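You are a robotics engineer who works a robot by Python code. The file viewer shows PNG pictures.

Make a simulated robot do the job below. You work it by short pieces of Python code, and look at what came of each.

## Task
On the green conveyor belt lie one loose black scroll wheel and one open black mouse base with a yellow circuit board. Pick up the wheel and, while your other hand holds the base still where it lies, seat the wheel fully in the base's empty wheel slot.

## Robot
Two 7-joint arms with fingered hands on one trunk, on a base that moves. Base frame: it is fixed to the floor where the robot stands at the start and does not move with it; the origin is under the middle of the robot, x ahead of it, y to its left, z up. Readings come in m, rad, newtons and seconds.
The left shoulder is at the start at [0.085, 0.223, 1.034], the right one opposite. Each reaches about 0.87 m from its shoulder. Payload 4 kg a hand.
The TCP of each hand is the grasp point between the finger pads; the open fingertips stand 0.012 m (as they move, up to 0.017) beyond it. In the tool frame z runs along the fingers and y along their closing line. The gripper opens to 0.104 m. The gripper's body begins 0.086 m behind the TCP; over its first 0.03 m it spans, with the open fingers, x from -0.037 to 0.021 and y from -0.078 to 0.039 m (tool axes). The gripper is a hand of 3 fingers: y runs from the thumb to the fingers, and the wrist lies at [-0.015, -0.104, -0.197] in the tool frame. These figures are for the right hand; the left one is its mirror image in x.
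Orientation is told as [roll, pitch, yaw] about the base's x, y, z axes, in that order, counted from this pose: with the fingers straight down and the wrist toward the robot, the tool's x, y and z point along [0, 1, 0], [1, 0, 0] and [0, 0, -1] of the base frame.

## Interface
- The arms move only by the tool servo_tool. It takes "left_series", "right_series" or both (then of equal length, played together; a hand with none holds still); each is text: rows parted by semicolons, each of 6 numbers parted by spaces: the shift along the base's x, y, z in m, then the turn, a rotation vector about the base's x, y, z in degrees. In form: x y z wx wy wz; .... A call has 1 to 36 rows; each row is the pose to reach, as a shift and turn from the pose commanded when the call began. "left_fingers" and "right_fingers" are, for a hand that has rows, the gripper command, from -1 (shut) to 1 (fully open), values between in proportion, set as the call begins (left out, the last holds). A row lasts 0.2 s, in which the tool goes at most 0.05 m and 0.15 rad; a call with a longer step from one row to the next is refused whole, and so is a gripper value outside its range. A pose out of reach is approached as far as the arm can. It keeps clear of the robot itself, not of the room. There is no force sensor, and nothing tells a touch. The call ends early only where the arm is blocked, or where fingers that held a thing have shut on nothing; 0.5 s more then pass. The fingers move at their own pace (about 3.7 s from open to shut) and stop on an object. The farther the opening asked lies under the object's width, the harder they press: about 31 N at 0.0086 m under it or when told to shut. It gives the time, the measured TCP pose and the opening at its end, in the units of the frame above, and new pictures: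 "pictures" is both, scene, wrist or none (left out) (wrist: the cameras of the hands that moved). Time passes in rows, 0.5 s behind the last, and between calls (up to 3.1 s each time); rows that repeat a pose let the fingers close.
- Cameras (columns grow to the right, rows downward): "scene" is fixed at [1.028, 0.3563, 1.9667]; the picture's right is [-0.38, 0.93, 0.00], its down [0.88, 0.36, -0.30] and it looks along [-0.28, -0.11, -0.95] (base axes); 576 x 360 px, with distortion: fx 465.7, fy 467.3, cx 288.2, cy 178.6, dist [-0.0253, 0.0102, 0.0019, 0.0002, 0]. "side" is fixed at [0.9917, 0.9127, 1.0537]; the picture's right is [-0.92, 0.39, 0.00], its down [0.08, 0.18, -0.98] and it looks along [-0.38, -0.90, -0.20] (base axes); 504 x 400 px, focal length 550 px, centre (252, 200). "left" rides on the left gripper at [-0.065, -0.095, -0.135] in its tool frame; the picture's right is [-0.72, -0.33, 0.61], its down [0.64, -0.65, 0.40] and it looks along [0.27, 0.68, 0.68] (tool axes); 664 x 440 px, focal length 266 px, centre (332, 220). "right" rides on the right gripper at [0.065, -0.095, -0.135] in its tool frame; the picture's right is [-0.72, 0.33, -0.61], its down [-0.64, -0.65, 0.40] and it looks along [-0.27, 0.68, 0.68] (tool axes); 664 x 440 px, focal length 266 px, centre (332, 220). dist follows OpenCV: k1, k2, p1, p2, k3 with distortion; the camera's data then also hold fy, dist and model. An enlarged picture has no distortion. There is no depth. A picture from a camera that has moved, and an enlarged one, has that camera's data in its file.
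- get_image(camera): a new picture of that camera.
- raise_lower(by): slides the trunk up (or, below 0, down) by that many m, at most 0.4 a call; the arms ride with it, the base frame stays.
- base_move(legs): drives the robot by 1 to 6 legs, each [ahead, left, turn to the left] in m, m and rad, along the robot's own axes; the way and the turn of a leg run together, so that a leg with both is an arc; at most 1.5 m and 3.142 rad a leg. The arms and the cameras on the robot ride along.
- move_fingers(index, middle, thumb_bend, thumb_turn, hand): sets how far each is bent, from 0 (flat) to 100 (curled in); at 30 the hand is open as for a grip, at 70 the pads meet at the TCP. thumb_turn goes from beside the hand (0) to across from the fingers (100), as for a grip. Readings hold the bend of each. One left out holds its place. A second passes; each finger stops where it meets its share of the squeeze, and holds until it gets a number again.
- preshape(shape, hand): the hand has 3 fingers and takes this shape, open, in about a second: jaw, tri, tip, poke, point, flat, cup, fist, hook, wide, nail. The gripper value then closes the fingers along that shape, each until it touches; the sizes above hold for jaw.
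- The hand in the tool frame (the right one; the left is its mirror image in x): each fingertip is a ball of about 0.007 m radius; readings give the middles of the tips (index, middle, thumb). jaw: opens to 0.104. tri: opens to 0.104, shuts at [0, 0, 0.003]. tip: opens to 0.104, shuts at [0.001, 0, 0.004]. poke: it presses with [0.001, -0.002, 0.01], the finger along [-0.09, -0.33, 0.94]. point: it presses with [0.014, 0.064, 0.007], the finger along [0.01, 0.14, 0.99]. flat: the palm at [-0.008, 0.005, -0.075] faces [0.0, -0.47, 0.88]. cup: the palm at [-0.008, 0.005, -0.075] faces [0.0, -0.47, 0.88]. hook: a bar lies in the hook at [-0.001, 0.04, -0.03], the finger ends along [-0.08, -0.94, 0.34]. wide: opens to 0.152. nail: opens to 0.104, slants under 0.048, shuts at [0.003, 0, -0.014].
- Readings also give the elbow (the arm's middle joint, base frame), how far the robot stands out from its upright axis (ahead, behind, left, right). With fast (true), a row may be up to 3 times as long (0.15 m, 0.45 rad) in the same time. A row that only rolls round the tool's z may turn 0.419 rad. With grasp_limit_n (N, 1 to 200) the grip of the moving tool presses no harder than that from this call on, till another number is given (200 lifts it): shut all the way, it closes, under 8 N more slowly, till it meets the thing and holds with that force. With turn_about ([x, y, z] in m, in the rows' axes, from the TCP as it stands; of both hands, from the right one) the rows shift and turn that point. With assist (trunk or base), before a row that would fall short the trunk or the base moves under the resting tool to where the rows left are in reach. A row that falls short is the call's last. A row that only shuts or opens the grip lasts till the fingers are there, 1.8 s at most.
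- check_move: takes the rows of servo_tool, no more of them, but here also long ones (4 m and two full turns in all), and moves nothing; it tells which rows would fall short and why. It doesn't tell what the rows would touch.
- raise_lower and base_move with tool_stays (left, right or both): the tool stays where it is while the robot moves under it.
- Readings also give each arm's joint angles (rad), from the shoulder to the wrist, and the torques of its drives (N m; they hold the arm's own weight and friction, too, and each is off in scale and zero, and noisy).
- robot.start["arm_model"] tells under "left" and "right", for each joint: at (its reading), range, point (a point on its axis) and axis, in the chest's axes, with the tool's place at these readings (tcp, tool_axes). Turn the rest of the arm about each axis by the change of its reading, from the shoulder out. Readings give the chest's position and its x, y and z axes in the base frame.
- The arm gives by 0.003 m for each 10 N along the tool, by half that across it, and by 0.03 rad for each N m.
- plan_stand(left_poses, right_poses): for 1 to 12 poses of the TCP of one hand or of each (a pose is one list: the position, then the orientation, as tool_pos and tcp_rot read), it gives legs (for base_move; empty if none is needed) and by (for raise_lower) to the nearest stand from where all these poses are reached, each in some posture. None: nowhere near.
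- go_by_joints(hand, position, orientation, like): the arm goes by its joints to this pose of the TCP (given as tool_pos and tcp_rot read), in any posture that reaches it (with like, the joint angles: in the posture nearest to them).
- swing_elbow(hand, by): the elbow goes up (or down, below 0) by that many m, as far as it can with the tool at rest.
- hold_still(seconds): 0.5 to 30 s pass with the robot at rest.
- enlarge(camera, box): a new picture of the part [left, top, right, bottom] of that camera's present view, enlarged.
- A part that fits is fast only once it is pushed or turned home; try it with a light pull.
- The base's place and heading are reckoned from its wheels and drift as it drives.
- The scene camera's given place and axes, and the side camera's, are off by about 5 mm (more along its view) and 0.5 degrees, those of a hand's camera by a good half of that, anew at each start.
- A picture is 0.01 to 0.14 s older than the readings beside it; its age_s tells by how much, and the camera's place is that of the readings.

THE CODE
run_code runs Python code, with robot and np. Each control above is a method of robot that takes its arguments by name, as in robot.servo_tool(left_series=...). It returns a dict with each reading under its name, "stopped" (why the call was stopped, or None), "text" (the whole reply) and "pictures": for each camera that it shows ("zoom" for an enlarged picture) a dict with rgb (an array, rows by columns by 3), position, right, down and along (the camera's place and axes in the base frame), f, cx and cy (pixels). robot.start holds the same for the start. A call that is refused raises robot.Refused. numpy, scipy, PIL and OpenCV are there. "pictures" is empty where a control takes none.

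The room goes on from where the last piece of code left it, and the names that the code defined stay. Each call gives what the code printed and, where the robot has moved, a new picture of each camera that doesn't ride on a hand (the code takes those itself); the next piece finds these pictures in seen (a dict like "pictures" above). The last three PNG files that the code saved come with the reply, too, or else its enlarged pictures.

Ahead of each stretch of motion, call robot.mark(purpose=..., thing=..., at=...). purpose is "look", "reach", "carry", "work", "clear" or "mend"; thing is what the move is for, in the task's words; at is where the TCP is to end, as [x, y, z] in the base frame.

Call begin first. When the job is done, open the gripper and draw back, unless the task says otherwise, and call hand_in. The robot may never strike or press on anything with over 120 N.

Request:
begin()

```text
The code runs in /workdir/runs/start0.
clock: 0.0
left_tool_pos: [0.5074, 0.3402, 1.051]
left_tcp_rot: [0.002, 0.002, 0.0]
left_grip_width: 0.1036
left_shape: jaw
left_bend: [30.0, 30.0, 30.0, 97.0]
left_fingertips: [[-0.006, 0.0586, 0.0023], [0.0109, 0.0593, 0.004], [-0.0002, -0.0579, 0.0025]]
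left_joint angles: [0.815, 1.133, 0.134, 1.965, 1.194, -2.0, 0.536]
left_joint torques: [12.49, 11.68, 4.33, 1.51, -0.22, 0.45, 0.11]
left_elbow: [0.2606, 0.4879, 0.9874]
right_tool_pos: [0.5975, -0.0366, 0.9869]
right_tcp_rot: [0.001, 0.0, 0.0]
right_grip_width: 0.1037
right_shape: jaw
right_bend: [30.0, 30.0, 30.0, 97.0]
right_fingertips: [[0.006, 0.0576, 0.002], [-0.0113, 0.059, 0.0035], [0.0003, -0.059, 0.0019]]
right_joint angles: [1.641, 0.822, -1.117, 1.745, -1.948, 1.56, -1.895]
right_joint torques: [16.19, 5.05, 8.1, -0.84, -0.64, -0.23, -0.07]
right_elbow: [0.381, -0.3407, 1.1215]
trunk travel left (down, up): [-0.442, 0.498]
robot x, y, heading: [0.0022, -0.0028, 0.002]
stands out: [0.674, 0.336, 0.562, 0.411]
chest position: [0.0034, -0.0075, 1.0276]
chest axes: [[1.0, 0.0, -0.0027], [0.0, 1.0, 0.0065], [0.0027, -0.0065, 1.0]]
at 0 s; pictures: scene, side
```

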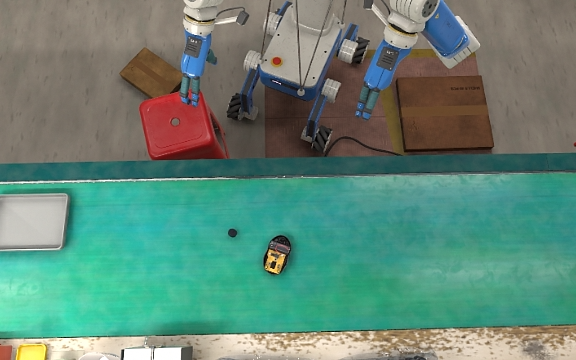

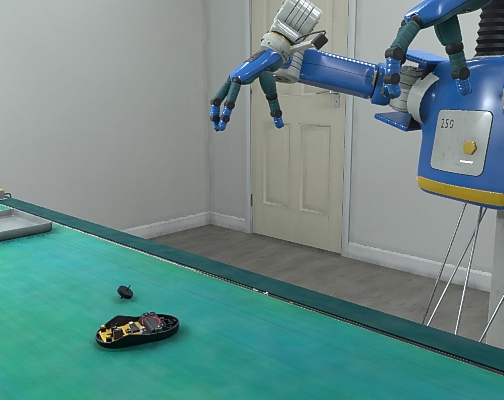

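```python
from PIL import Image
print({k:v for k,v in robot.start.items() if k not in('pictures','text')})
for k,v in robot.start['pictures'].items(): print(k,{a:b for a,b in v.items() if a!='rgb'})
Z={}
def zoom(cam,box,name=None):
    r=robot.enlarge(camera=cam,box=box)
    p=r['pictures']['zoom']
    print(cam,box,p['rgb'].shape,{a:b for a,b in p.items() if a!='rgb'})
    if name:
        Image.fromarray(p['rgb']).save(name+'.png'); Z[name]=p
    return p
zoom('scene',[215,215,311,285],'a')
zoom('side',[85,275,195,360],'b')
zoom('side',[105,275,145,310],'c')
```

```text
{'stopped': None, 'clock': 0.0, 'left_tool_pos': [0.5074, 0.3402, 1.051], 'left_tcp_rot': [0.002, 0.002, 0.0], 'left_grip_width': 0.1036, 'left_shape': 'jaw', 'left_bend': [30.0, 30.0, 30.0, 97.0], 'left_fingertips': [[-0.006, 0.0586, 0.0023], [0.0109, 0.0593, 0.004], [-0.0002, -0.0579, 0.0025]], 'left_joint angles': [0.815, 1.133, 0.134, 1.965, 1.194, -2.0, 0.536], 'left_joint torques': [12.49, 11.68, 4.33, 1.51, -0.22, 0.45, 0.11], 'left_elbow': [0.2606, 0.4879, 0.9874], 'right_tool_pos': [0.5975, -0.0366, 0.9869], 'right_tcp_rot': [0.001, 0.0, 0.0], 'right_grip_width': 0.1037, 'right_shape': 'jaw', 'right_bend': [30.0, 30.0, 30.0, 97.0], 'right_fingertips': [[0.006, 0.0576, 0.002], [-0.0113, 0.059, 0.0035], [0.0003, -0.059, 0.0019]], 'right_joint angles': [1.641, 0.822, -1.117, 1.745, -1.948, 1.56, -1.895], 'right_joint torques': [16.19, 5.05, 8.1, -0.84, -0.64, -0.23, -0.07], 'right_elbow': [0.381, -0.3407, 1.1215], 'trunk travel left (down, up)': [-0.442, 0.498], 'robot x, y, heading': [0.0022, -0.0028, 0.002], 'stands out': [0.674, 0.336, 0.562, 0.411], 'chest position': [0.0034, -0.0075, 1.0276], 'chest axes': [[1.0, 0.0, -0.0027], [0.0, 1.0, 0.0065], [0.0027, -0.0065, 1.0]], 'arm_model': {'left':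 {'at': [0.81577, 1.13342, 0.13474, 1.96507, 1.19433, -2.00102, 0.53599], 'range': [[-1.15192, 2.96706], [-0.40143, 2.56563], [-2.56563, 2.56563], [0.03491, 2.51327], [-2.86234, 2.86234], [-2.00713, 2.00713], [-3.00197, 3.00197]], 'point': [[0.0672, 0.1617, -0.0015], [0.0823, 0.2298, 0.0043], [0.1294, 0.3106, -0.0173], [0.2573, 0.495, -0.0443], [0.3157, 0.4701, 0.0414], [0.3962, 0.3712, 0.2177], [0.4295, 0.3707, 0.174]], 'axis': [[0.0008, -0.9573, -0.2893], [0.6834, -0.2107, 0.699], [-0.4903, -0.8419, 0.2256], [0.6278, -0.5207, -0.5786], [-0.3699, 0.4545, -0.8103], [-0.4061, -0.8635, -0.2989], [-0.6052, 0.0091, 0.796]], 'slides': [False, False, False, False, False, False, False], 'tcp': [0.5015, 0.3538, 0.0211], 'tool_axes': [[-0.0004, 0.9999, -0.0117], [1.0, 0.0004, 0.0043], [0.0043, -0.0117, -0.9999]]}, 'right': {'at': [1.64096, 0.82188, -1.11753, 1.74498, -1.94726, 1.56032, -1.89473], 'range': [[-1.15192, 2.96706], [-0.40143, 2.56563], [-2.56563, 2.56563], [0.03491, 2.51327], [-2.86234, 2.86234], [-2.00713, 2.00713], [-3.00197, 3.00197]], 'point': [[0.0672, -0.1483, 0.0005], [0.0878, -0.2116, 0.0222], [0.1708, -0.2555, 0.0424], [0.3768, -0.3313, 0.096], [0.4311, -0.2429, 0.121], [0.4876, -0.0362, 0.1586], [0.5209, -0.0367, 0.1148]], 'axis': [[-0.0008, -0.9534, 0.3018], [0.0728, -0.301, -0.9508], [0.8642, -0.4569, 0.2108], [-0.2835, -0.096, 0.9542], [0.2597, 0.9501, 0.1727], [-0.7543, 0.3113, -0.578], [0.6056, -0.0098, -0.7957]], 'slides': [False, False, False, False, False, False, False], 'tcp': [0.593, -0.0235, -0.0383], 'tool_axes': [[0.0001, 0.9999, -0.0123], [1.0, 0.0, 0.0048], [0.0048, -0.0123, -0.9999]]}}}
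scene {'position': array([1.028 , 0.3563, 1.9667]), 'right': array([-0.3801,  0.925 ,  0.    ]), 'down': array([ 0.8821,  0.3624, -0.3009]), 'along': array([-0.2784, -0.1144, -0.9536]), 'f': 465.7, 'cx': 288.2, 'cy': 178.6, 'fy': 467.3, 'dist': array([-0.0253,  0.0102,  0.0019,  0.0002,  0.    ]), 'model': 'radial', 'age_s': 0.083}
right {'position': array([0.5048, 0.0289, 1.1203]), 'right': array([ 0.3269, -0.7194,  0.6129]), 'down': array([-0.6525, -0.6409, -0.4043]), 'along': array([ 0.6837, -0.2678, -0.6789]), 'f': 265.5, 'cx': 332.0, 'cy': 220.0, 'age_s': 0.04}
left {'position': array([0.4127, 0.2747, 1.1864]), 'right': array([-0.3273, -0.7181, -0.6141]), 'down': array([-0.6527,  0.6418, -0.4026]), 'along': array([ 0.6833,  0.2691, -0.6788]), 'f': 265.5, 'cx': 332.0, 'cy': 220.0, 'age_s': 0.042}
side {'position': array([0.9917, 0.9127, 1.0537]), 'right': array([-0.9227,  0.3855,  0.    ]), 'down': array([ 0.0764,  0.1829, -0.9802]), 'along': array([-0.3778, -0.9044, -0.1982]), 'f': 549.5, 'cx': 252.0, 'cy': 200.0, 'age_s': 0.066}
scene [215, 215, 311, 285] (358, 576, 3) {'position': array([1.028 , 0.3563, 1.9667]), 'right': array([-0.3801,  0.925 ,  0.    ]), 'down': array([ 0.8821,  0.3624, -0.3009]), 'along': array([-0.2784, -0.1144, -0.9536]), 'f': 2391.5, 'cx': 417.6, 'cy': -186.4, 'age_s': 0.083}
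side [85, 275, 195, 360] (400, 504, 3) {'position': array([0.9917, 0.9127, 1.0537]), 'right': array([-0.9227,  0.3855,  0.    ]), 'down': array([ 0.0764,  0.1829, -0.9802]), 'along': array([-0.3778, -0.9044, -0.1982]), 'f': 2517.7, 'cx': 765.2, 'cy': -338.4, 'age_s': 0.066}
side [105, 275, 145, 310] (400, 504, 3) {'position': array([0.9917, 0.9127, 1.0537]), 'right': array([-0.9227,  0.3855,  0.    ]), 'down': array([ 0.0764,  0.1829, -0.9802]), 'along': array([-0.3778, -0.9044, -0.1982]), 'f': 6279.9, 'cx': 1703.4, 'cy': -857.1, 'age_s': 0.066}
at 0 s; pictures: a.png, b.png, c.png
```

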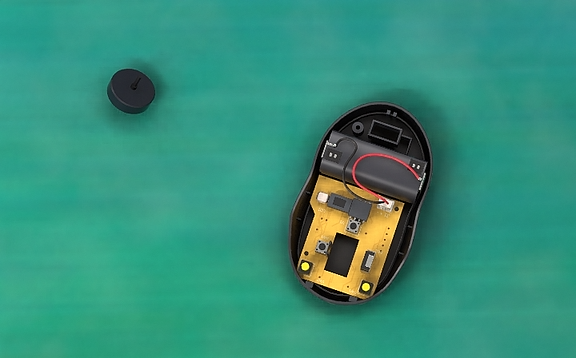

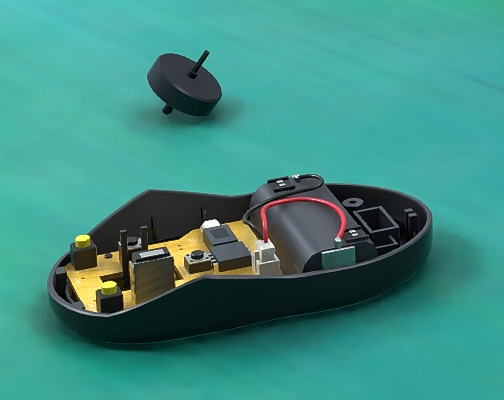

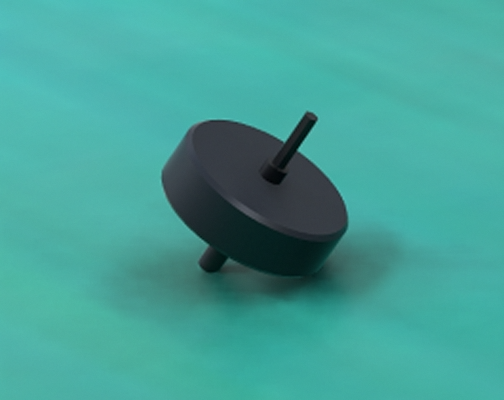

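```python
zoom('scene',[260,250,292,276],'a')
zoom('side',[96,315,140,350],'b')
zoom('scene',[222,225,242,241],'d')
```

```text
scene [260, 250, 292, 276] (358, 576, 3) {'position': array([1.028 , 0.3563, 1.9667]), 'right': array([-0.3801,  0.925 ,  0.    ]), 'down': array([ 0.8821,  0.3624, -0.3009]), 'along': array([-0.2784, -0.1144, -0.9536]), 'f': 6422.4, 'cx': 456.4, 'cy': -980.7, 'age_s': 0.083}
side [96, 315, 140, 350] (400, 504, 3) {'position': array([0.9917, 0.9127, 1.0537]), 'right': array([-0.9227,  0.3855,  0.    ]), 'down': array([ 0.0764,  0.1829, -0.9802]), 'along': array([-0.3778, -0.9044, -0.1982]), 'f': 6279.9, 'cx': 1783.4, 'cy': -1314.3, 'age_s': 0.066}
scene [222, 225, 242, 241] (358, 576, 3) {'position': array([1.028 , 0.3563, 1.9667]), 'right': array([-0.3801,  0.925 ,  0.    ]), 'down': array([ 0.8821,  0.3624, -0.3009]), 'along': array([-0.2784, -0.1144, -0.9536]), 'f': 7294.1, 'cx': 1167.9, 'cy': -670.2, 'age_s': 0.083}
at 0 s; pictures: a.png, b.png, d.png
```

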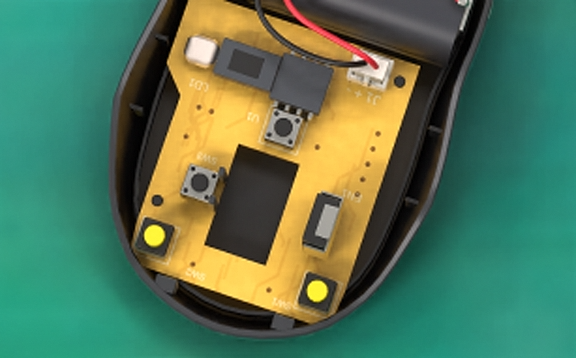

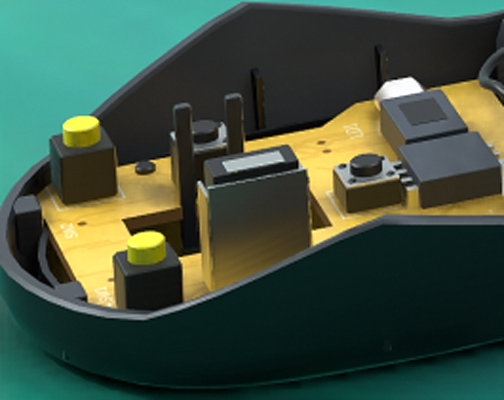

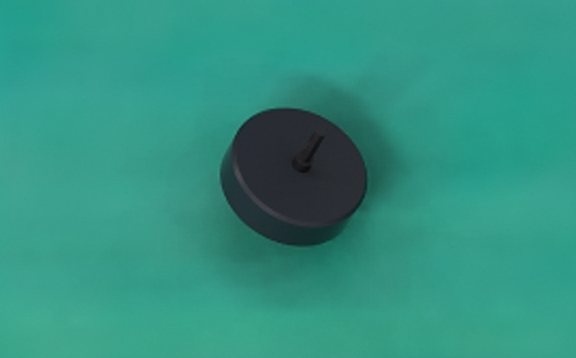

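```python
for c in ('right','left'):
    p=robot.get_image(camera=c)['pictures'][c]; Z[c]=p
    Image.fromarray(p['rgb']).save(c+'.png')
```

```text
at 0 s; pictures: right.png, left.png
```

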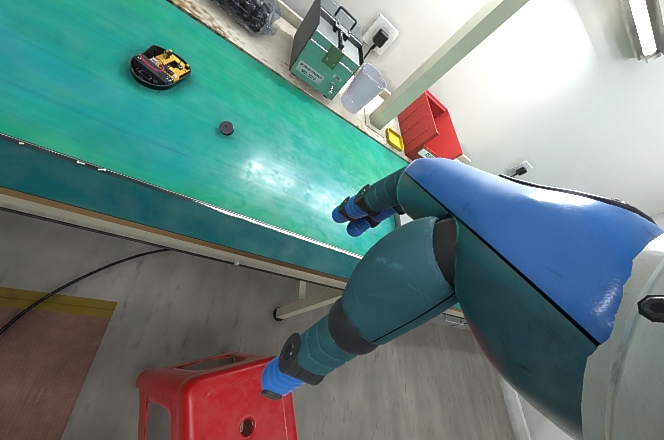

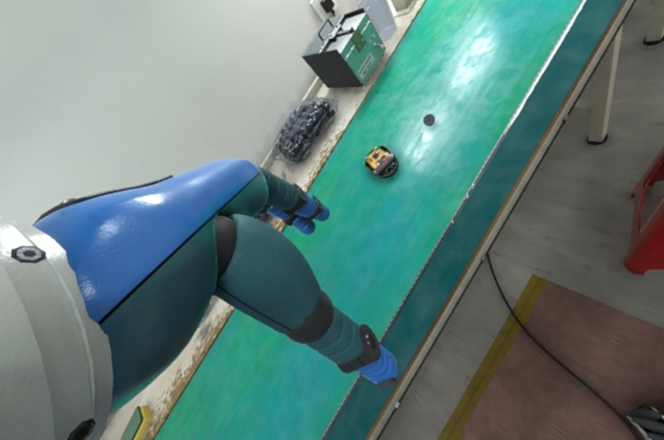

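```python
Z['sc_m']=Z['a'];Z['si_m']=Z['b'];Z['si_w']=Z['c'];Z['sc_w']=Z['d']
zoom('right',[125,40,200,95],'r_m')
zoom('right',[212,118,242,138],'r_w')
zoom('left',[355,140,410,182],'l_m')
```

```text
right [125, 40, 200, 95] (440, 664, 3) {'position': array([0.5048, 0.0289, 1.1203]), 'right': array([ 0.3269, -0.7194,  0.6129]), 'down': array([-0.6525, -0.6409, -0.4043]), 'along': array([ 0.6837, -0.2678, -0.6789]), 'f': 2124.4, 'cx': 1688.0, 'cy': 1440.0, 'age_s': 0.04}
right [212, 118, 242, 138] (440, 664, 3) {'position': array([0.5048, 0.0289, 1.1203]), 'right': array([ 0.3269, -0.7194,  0.6129]), 'down': array([-0.6525, -0.6409, -0.4043]), 'along': array([ 0.6837, -0.2678, -0.6789]), 'f': 4248.8, 'cx': 2012.0, 'cy': 1692.0, 'age_s': 0.04}
left [355, 140, 410, 182] (440, 664, 3) {'position': array([0.4127, 0.2747, 1.1864]), 'right': array([-0.3273, -0.7181, -0.6141]), 'down': array([-0.6527,  0.6418, -0.4026]), 'along': array([ 0.6833,  0.2691, -0.6788]), 'f': 2781.9, 'cx': -197.0, 'cy': 838.1, 'age_s': 0.042}
at 0 s; pictures: r_m.png, r_w.png, l_m.png
```

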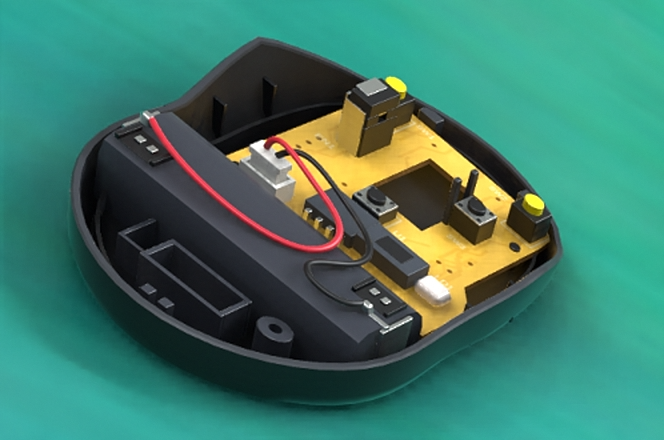

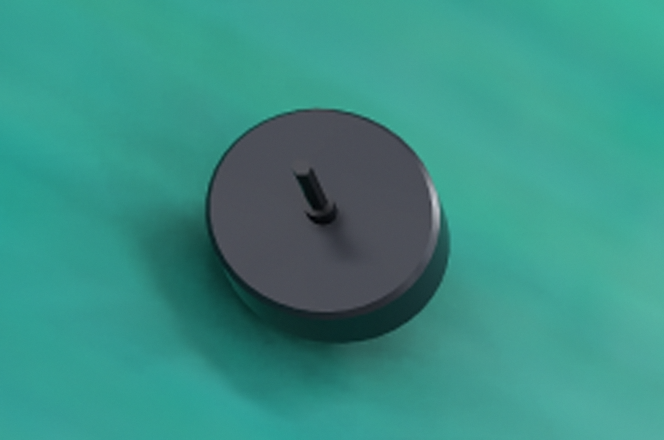

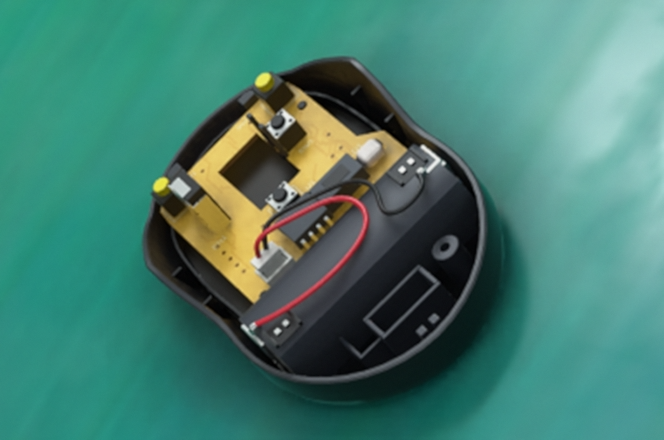

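```python
zoom('right',[158,45,196,72],'r_m2')
zoom('left',[360,143,392,168],'l_m2')
zoom('left',[418,112,440,128],'l_w')
def up(name,box,s,out):
    im=Image.fromarray(Z[name]['rgb']).crop(box); im=im.resize((im.width*s,im.height*s),Image.BICUBIC); im.save(out+'.png')
up('r_m2',(0,0,664,440),2,'r_m2')
```

```text
right [158, 45, 196, 72] (440, 664, 3) {'position': array([0.5048, 0.0289, 1.1203]), 'right': array([ 0.3269, -0.7194,  0.6129]), 'down': array([-0.6525, -0.6409, -0.4043]), 'along': array([ 0.6837, -0.2678, -0.6789]), 'f': 4248.8, 'cx': 2812.0, 'cy': 2804.0, 'age_s': 0.04}
left [360, 143, 392, 168] (440, 664, 3) {'position': array([0.4127, 0.2747, 1.1864]), 'right': array([-0.3273, -0.7181, -0.6141]), 'down': array([-0.6527,  0.6418, -0.4026]), 'along': array([ 0.6833,  0.2691, -0.6788]), 'f': 4248.8, 'cx': -372.0, 'cy': 1252.0, 'age_s': 0.042}
left [418, 112, 440, 128] (440, 664, 3) {'position': array([0.4127, 0.2747, 1.1864]), 'right': array([-0.3273, -0.7181, -0.6141]), 'down': array([-0.6527,  0.6418, -0.4026]), 'along': array([ 0.6833,  0.2691, -0.6788]), 'f': 4248.8, 'cx': -1220.0, 'cy': 1820.0, 'age_s': 0.042}
at 0 s; pictures: l_m2.png, l_w.png, r_m2.png
```

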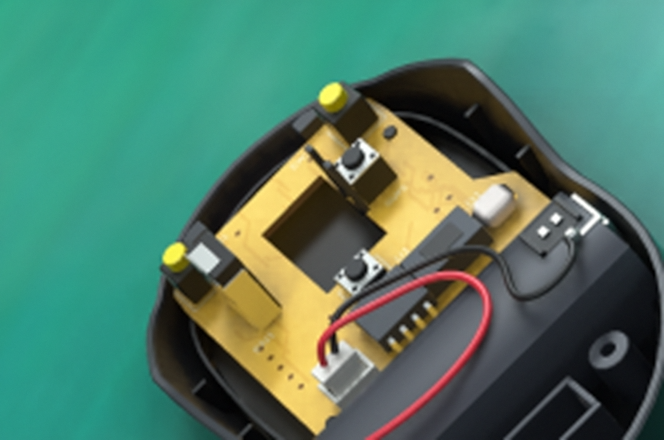

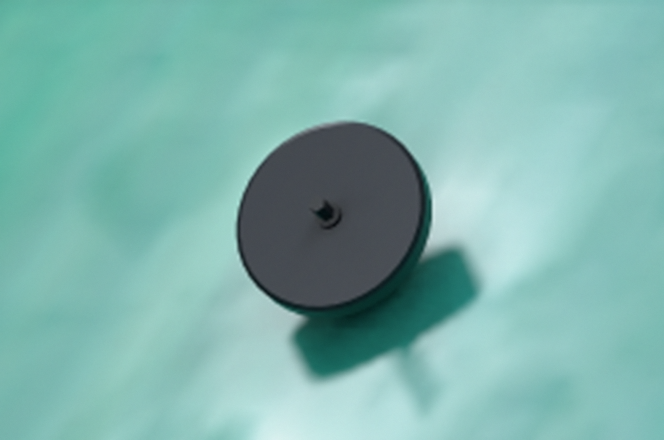

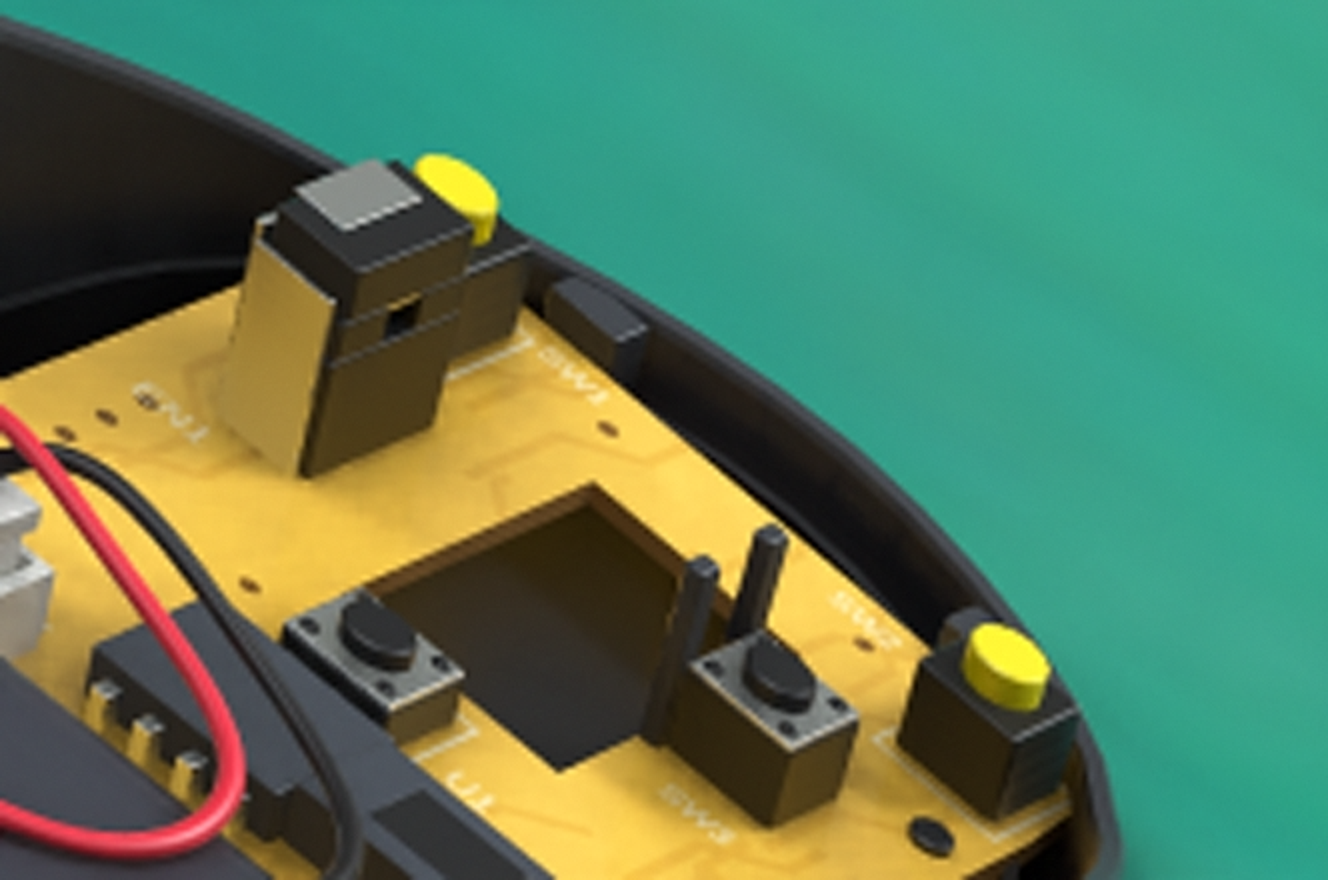

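```python
import cv2
from scipy.spatial.transform import Rotation as Rot
from scipy.optimize import least_squares
np.set_printoptions(precision=4,suppress=True,linewidth=160)
def camR(p):
    M=np.array([p['right'],p['down'],p['along']],float).T
    u,s,vt=np.linalg.svd(M); return u@vt
def ray(p,uv):
    d=camR(p)@np.array([(uv[0]-p['cx'])/p['f'],(uv[1]-p['cy'])/p['f'],1.]); return np.array(p['position'],float),d/np.linalg.norm(d)
def proj(p,X):
    q=(np.atleast_2d(X)-p['position'])@camR(p)
    return np.c_[p['cx']+p['f']*q[:,0]/q[:,2],p['cy']+p['f']*q[:,1]/q[:,2]]
def tri(obs,ZZ=None):
    ZZ=ZZ or Z
    A=np.zeros((3,3));b=np.zeros(3);rs=[]
    for n,uv in obs.items():
        o,d=ray(ZZ[n],uv);M=np.eye(3)-np.outer(d,d);A+=M;b+=M@o;rs.append((o,M))
    X=np.linalg.solve(A,b); return X,np.array([np.linalg.norm(M@(X-o)) for o,M in rs])*1000
OB={'sw1':dict(sc_m=(317,290),si_m=(146,240),r_m2=(228,94),l_m2=(174,255)),
'sw2':dict(sc_m=(154,235),si_m=(81,123),r_m2=(504,328.5),l_m2=(332,95)),
'sw3':dict(sc_m=(198,182),si_m=(205,126),r_m2=(391,333.5),l_m2=(352,157)),
'sw4':dict(sc_m=(283,127),si_m=(365,159),r_m2=(190,313.5),l_m2=(355,269)),
'wtip':dict(sc_w=(317,137),si_w=(311,116),r_w=(302,168),l_w=(319,203)),
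'whub':dict(sc_w=(302,163),si_w=(271,177),r_w=(323,215),l_w=(329,217))}
for k,o in OB.items(): print(k,*tri(o))
def view(name,box,s,out,gamma=1.0,pts=None,lines=None,grid=20,ZZ=None):
    p=(ZZ or Z)[name]
    a=p['rgb'].astype(float)/255
    a=(a**gamma*255).astype(np.uint8)
    x0,y0,x1,y1=box
    im=np.array(Image.fromarray(a).crop(box).resize((int((x1-x0)*s),int((y1-y0)*s)),Image.BICUBIC))
    if grid:
        for x in range((x0//grid+1)*grid,x1,grid):
            cv2.putText(im,str(x),(int((x-x0)*s)-10,12),0,0.38,(255,255,255),1,cv2.LINE_AA)
            for y in range((y0//grid+1)*grid,y1,grid):
                cv2.circle(im,(int((x-x0)*s),int((y-y0)*s)),1,(255,0,255),-1)
        for y in range((y0//grid+1)*grid,y1,grid): cv2.putText(im,str(y),(0,int((y-y0)*s)+4),0,0.38,(255,255,255),1,cv2.LINE_AA)
    f=lambda uv:tuple(int(v) for v in np.clip(np.round(((np.array(uv)-[x0,y0])*s-0.5)*16),-1e6,1e6))
    if pts is not None:
        for uv in proj(p,np.array(pts)): cv2.circle(im,f(uv),32,(255,0,0),-1,cv2.LINE_AA,4)
    if lines is not None:
        for L in lines:
            uv=proj(p,np.array(L))
            for a_,b_ in zip(uv[:-1],uv[1:]): cv2.line(im,f(a_),f(b_),(255,40,40),1,cv2.LINE_AA,4)
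    if out: Image.fromarray(im).save(out+'.png')
    return im
view('sc_m',(120,90,380,330),4,'v1',0.6)
view('si_m',(30,80,350,330),4,'v2',0.6)
view('r_m2',(90,60,330,260),5,'v3',0.6)
```

```text
sw1 [0.9135 0.2873 0.7656] [5.5224 1.2392 4.5533 4.4166]
sw2 [0.9158 0.2554 0.7656] [5.4026 1.2512 4.4851 4.2513]
sw3 [0.9035 0.2592 0.7648] [5.5865 0.9852 4.3269 4.2871]
sw4 [0.8879 0.2695 0.7624] [5.3366 1.3564 4.4961 4.2096]
wtip [0.8618 0.1406 0.7713] [5.0161 1.2667 4.1622 4.0518]
whub [0.8665 0.1386 0.7634] [4.8174 1.1688 3.9609 4.5436]
at 0 s; pictures: v1.png, v2.png, v3.png
```

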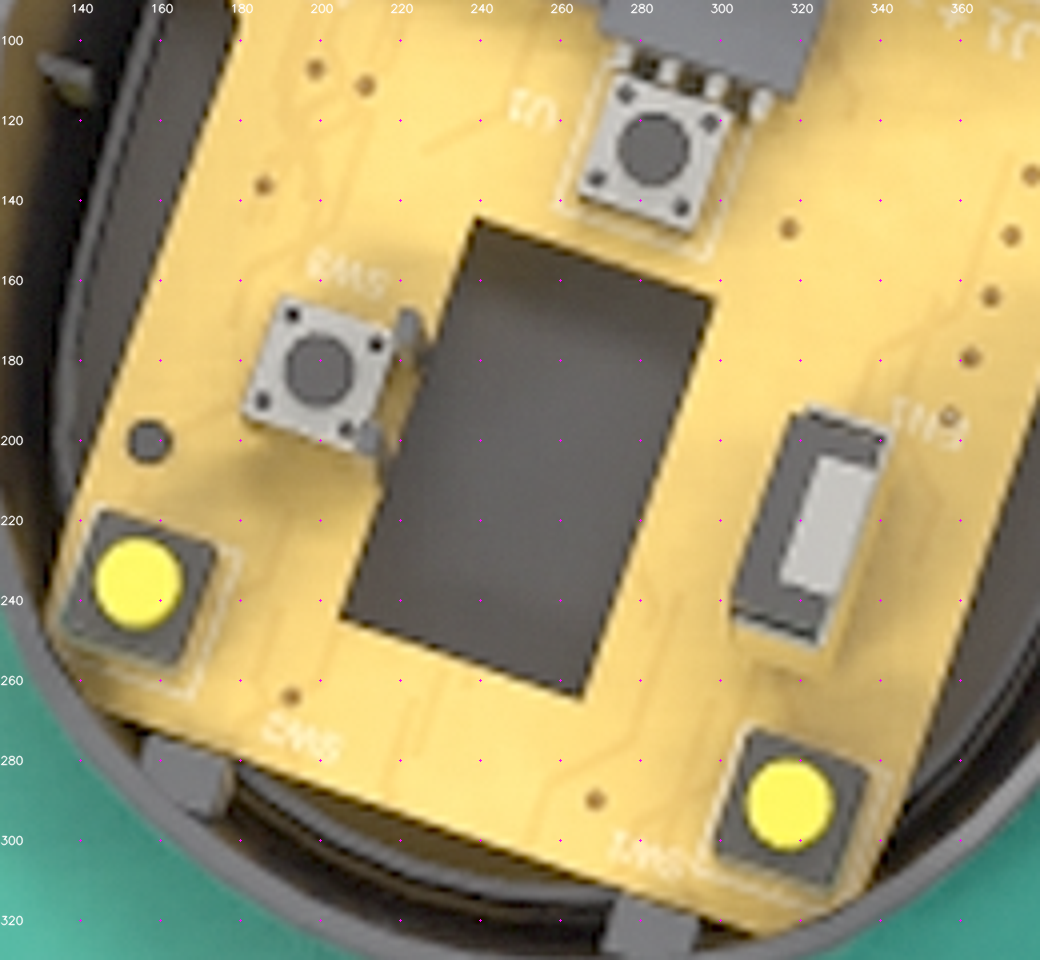

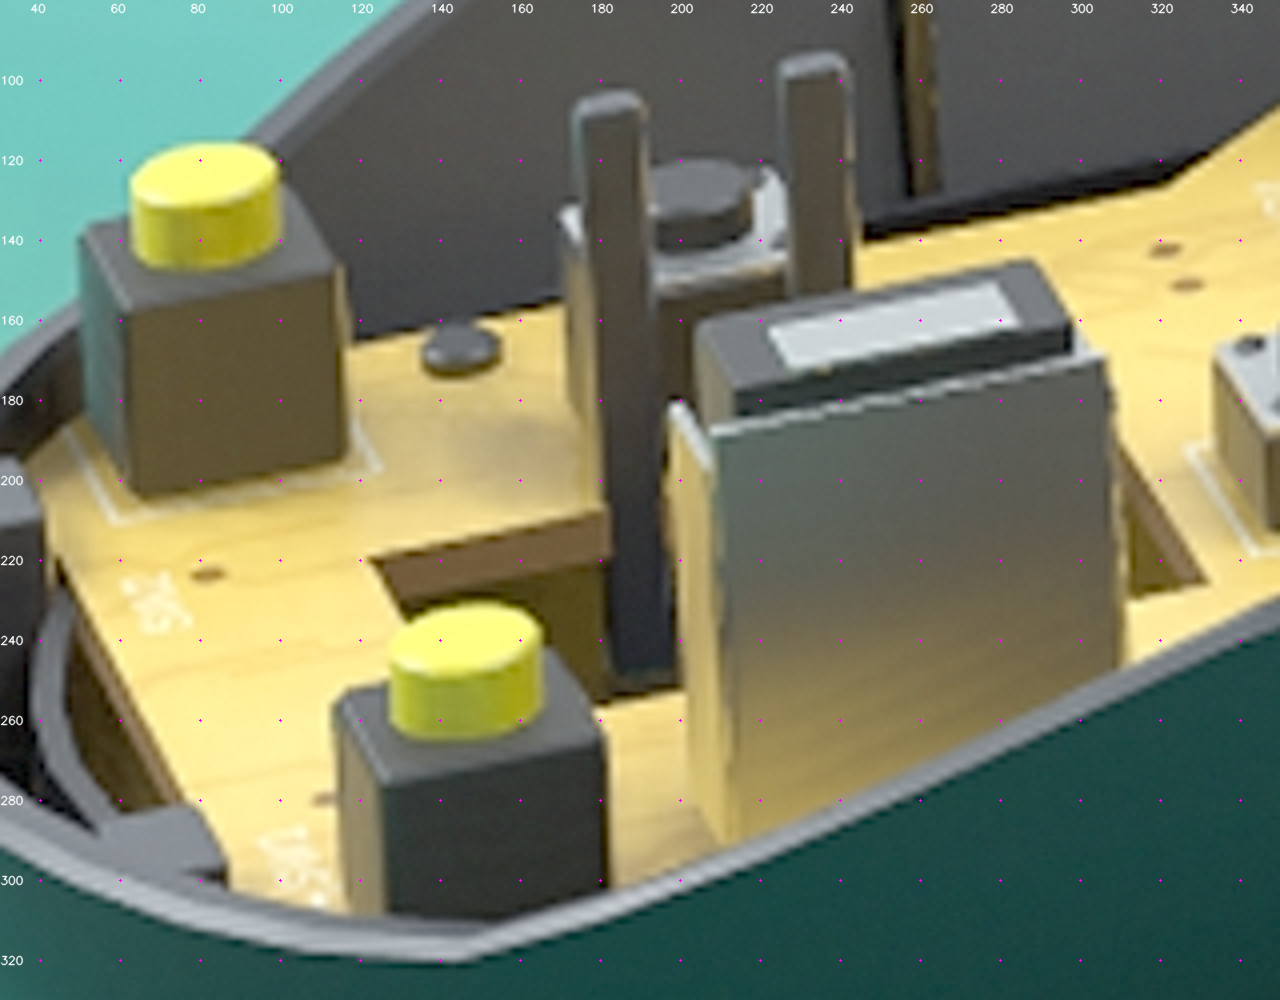

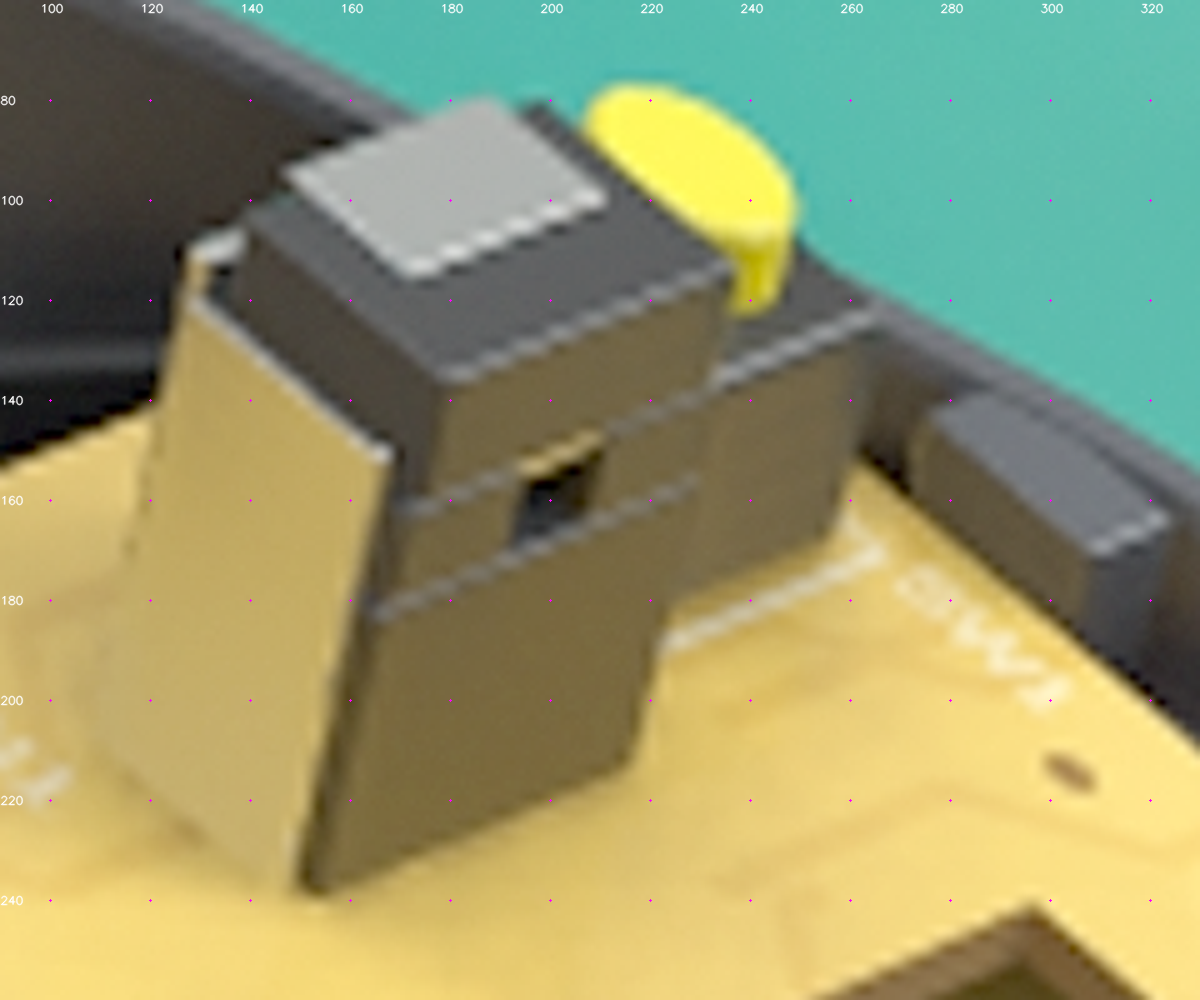

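```python
view('r_m2',(110,220,560,440),3,'v1',0.6)
view('l_m2',(150,70,450,340),4,'v2',0.6)
a=view('si_w',(150,100,360,290),3,None,0.5);b=view('r_w',(190,95,470,350),2.25,None,0.5)
c=view('sc_w',(210,100,378,252),3.75,None,0.5);d=view('l_w',(220,110,460,330),2.625,None,0.5)
Image.fromarray(np.vstack([np.hstack([a[:570,:630],b[:570,:630]]),np.hstack([c[:570,:630],d[:570,:630]])])).save('v3.png')
```

```text
at 0 s; pictures: v1.png, v2.png, v3.png
```

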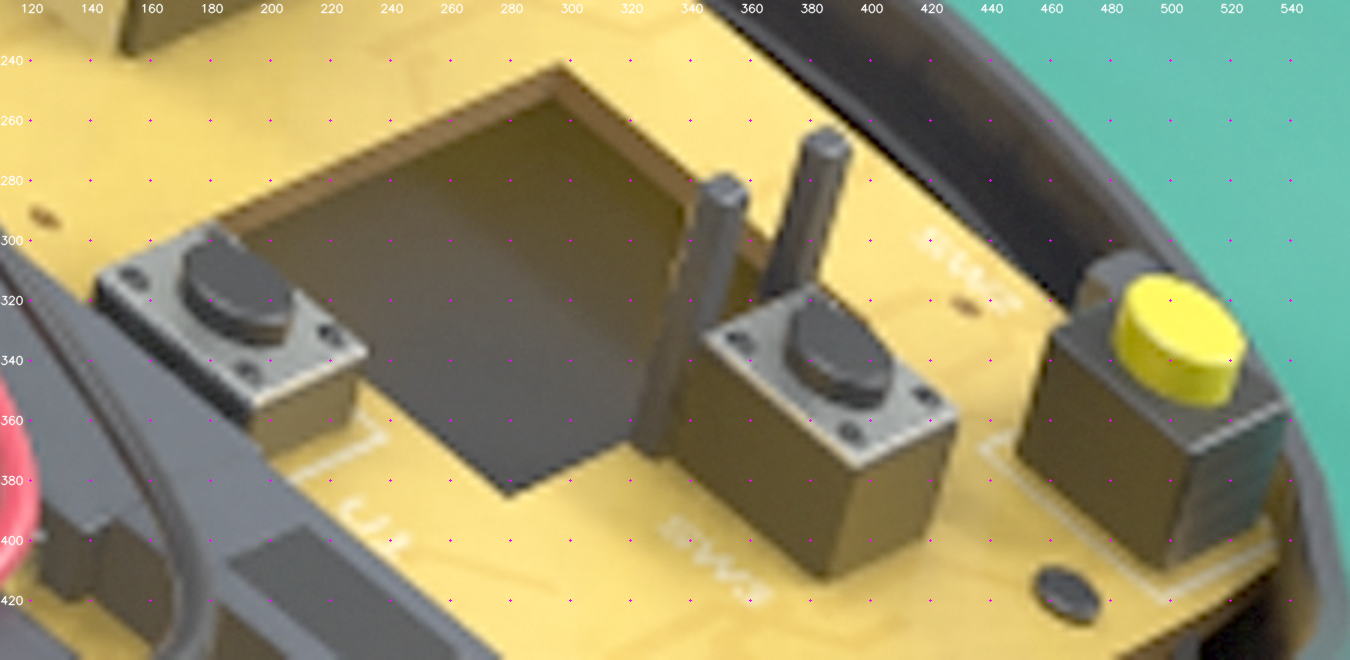

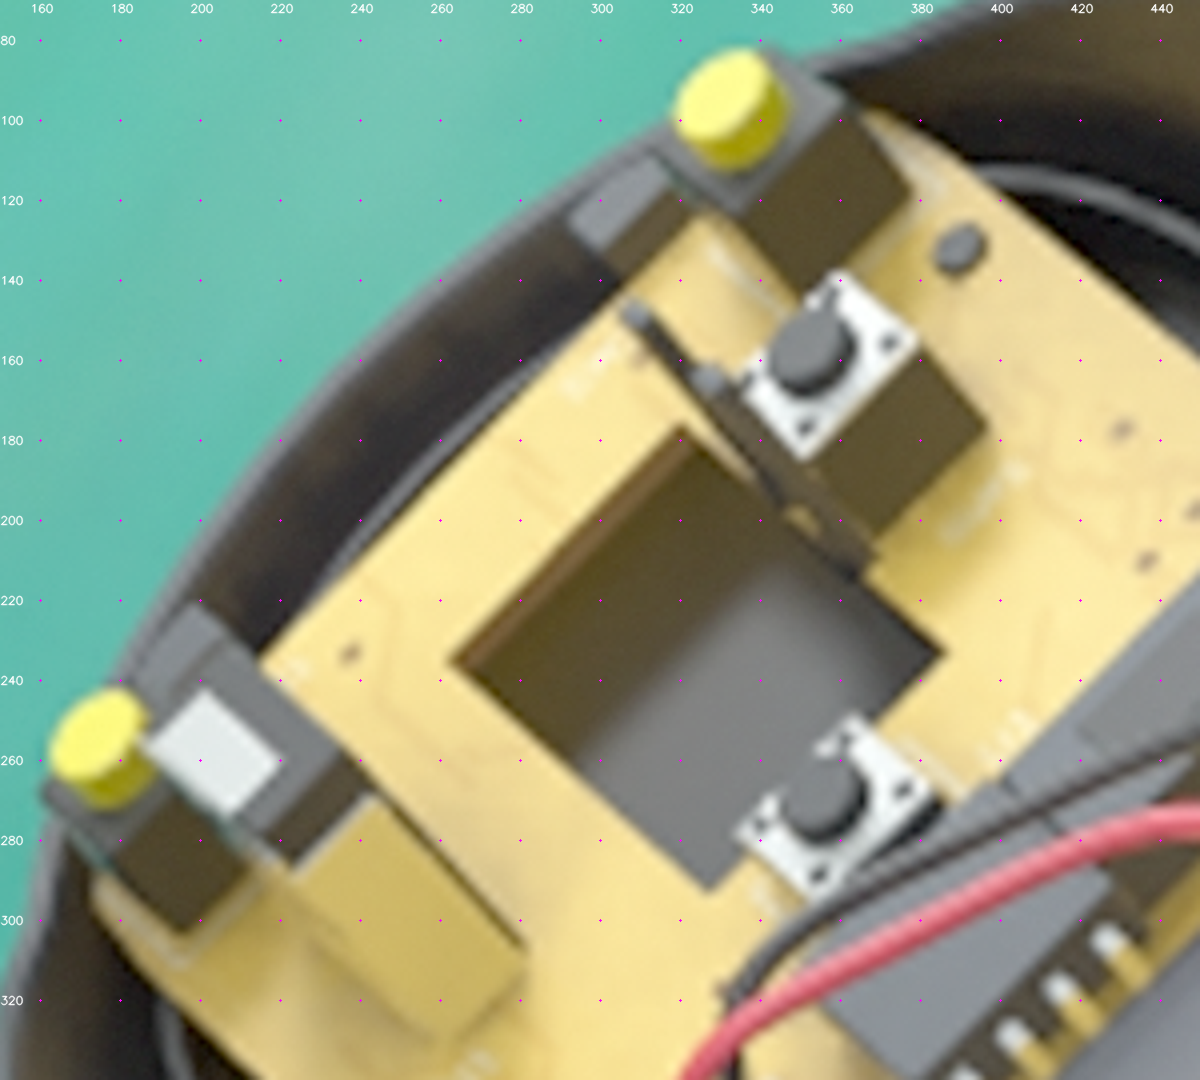

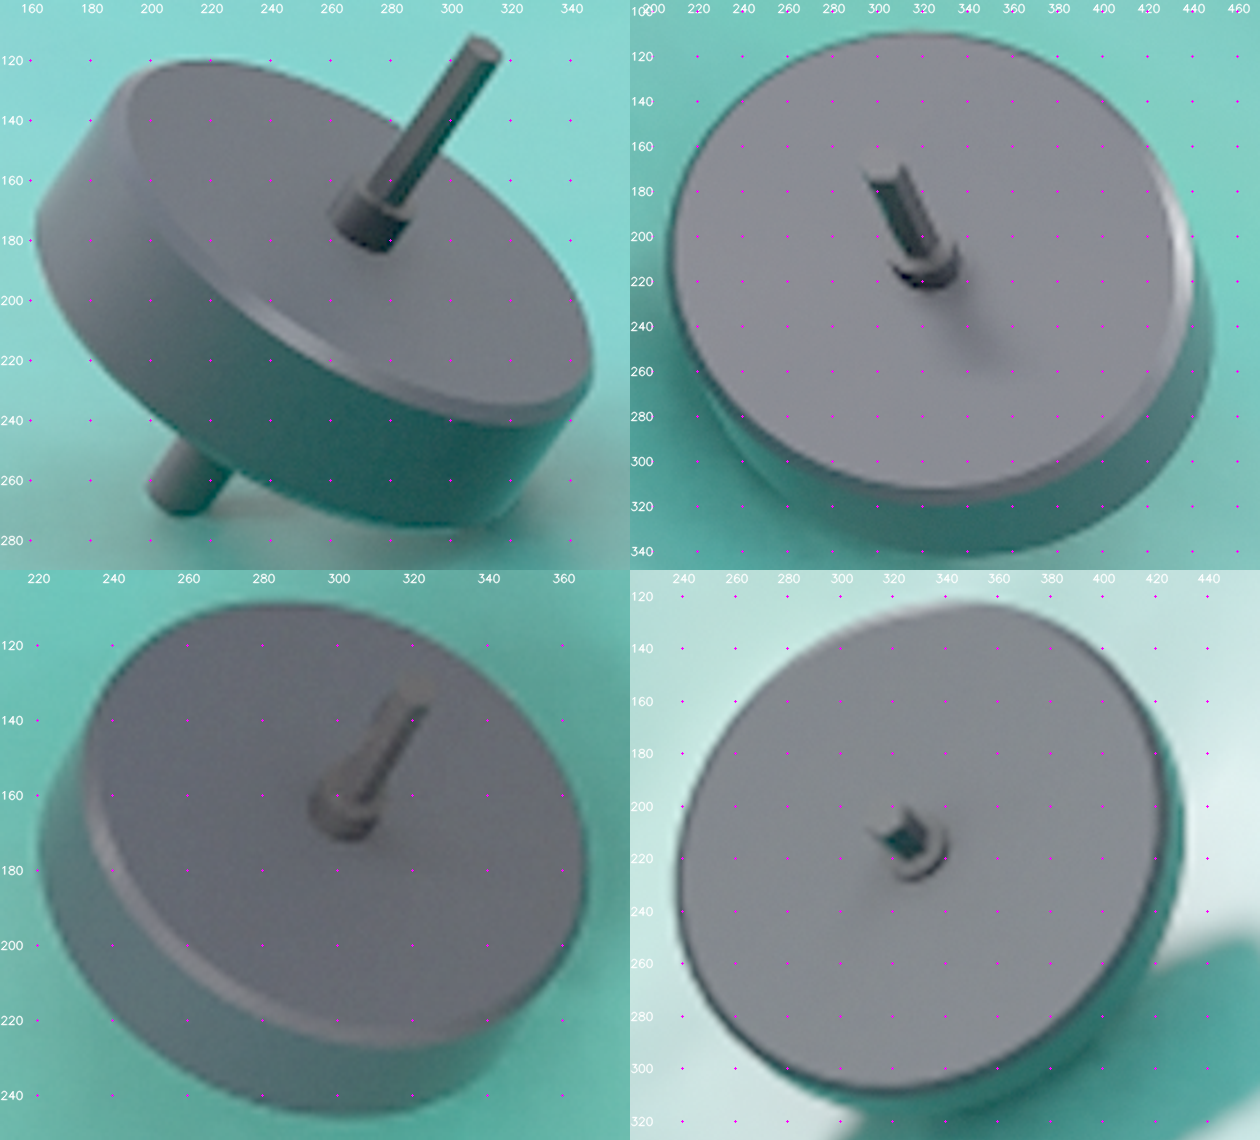

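```python
R0=np.array([[0,1,0],[1,0,0],[0,0,-1.]]).T
def toolR(rpy): return Rot.from_euler('xyz',rpy).as_matrix()@R0
def rpy_of(R): return Rot.from_matrix(R@R0.T).as_euler('xyz')
def pose(r,h): return np.array(r[h+'_tool_pos'],float),toolR(r[h+'_tcp_rot'])
def tips(r,h):
    p,R=pose(r,h); return p+np.array(r[h+'_fingertips'])@R.T
def zoom(cam,box,name=None,save=False):
    r=robot.enlarge(camera=cam,box=[int(round(b)) for b in box])
    p=r['pictures']['zoom']; p['cam']=cam; p['read']={k:v for k,v in r.items() if k not in('pictures',)}
    if name:
        Z[name]=p
        if save: Image.fromarray(p['rgb']).save(name+'.png')
    return p
SZ={'scene':(576,360),'side':(504,400),'left':(664,440),'right':(664,440)}
def zoom_at(cam,X,w,name,save=False,full=None):
    full=full or robot.get_image(camera=cam)['pictures'][cam]
    Z[cam]=full
    u,v=proj(full,X)[0]; W,H=SZ[cam]; h=w*H/W
    u=np.clip(u,w/2,W-w/2);v=np.clip(v,h/2,H-h/2)
    return zoom(cam,[u-w/2,v-h/2,u+w/2,v+h/2],name,save)
S=robot.start
tr,tl=tips(S,'right'),tips(S,'left')
zoom_at('side',tr.mean(0)*.75+tr[2]*.25,100,'si_tr');zoom_at('side',tl.mean(0)*.75+tl[2]*.25,120,'si_tl')
zoom_at('scene',tr.mean(0),70,'sc_tr');zoom_at('scene',tl.mean(0),70,'sc_tl')
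print(Z['sc_tl']['read'])
def sph(p,c,r):
    d=c-p['position'];d/=np.linalg.norm(d);a=np.cross(d,[0.1,0.2,1]);a/=np.linalg.norm(a);b=np.cross(d,a);t=np.linspace(0,2*np.pi,40)
    return c+r*(np.outer(np.cos(t),a)+np.outer(np.sin(t),b))
def full(n,s,**k):
    H,W=Z[n]['rgb'].shape[:2]; return view(n,(0,0,W,H),s,None,**k)
Image.fromarray(np.hstack([full('si_tr',1.5,lines=[sph(Z['si_tr'],c,.007) for c in tr],grid=50),full('si_tl',1.5,lines=[sph(Z['si_tl'],c,.007) for c in tl],grid=50)])).save('v1.png')
Image.fromarray(np.hstack([full('sc_tr',1.25,lines=[sph(Z['sc_tr'],c,.007) for c in tr],grid=50),full('sc_tl',1.25,lines=[sph(Z['sc_tl'],c,.007) for c in tl],grid=50)])).save('v2.png')
zoom('right',[240,170,460,410],'r_t')
Image.fromarray(full('r_t',2,lines=[sph(Z['r_t'],c,.007) for c in tr],grid=50)).save('v3.png')
```

```text
{'stopped': None, 'text': '8.20 times; it has an f, cx and cy of its own', '8.20 times; it has an f, cx and cy of its own': ''}
at 0 s; pictures: v1.png, v2.png, v3.png
```

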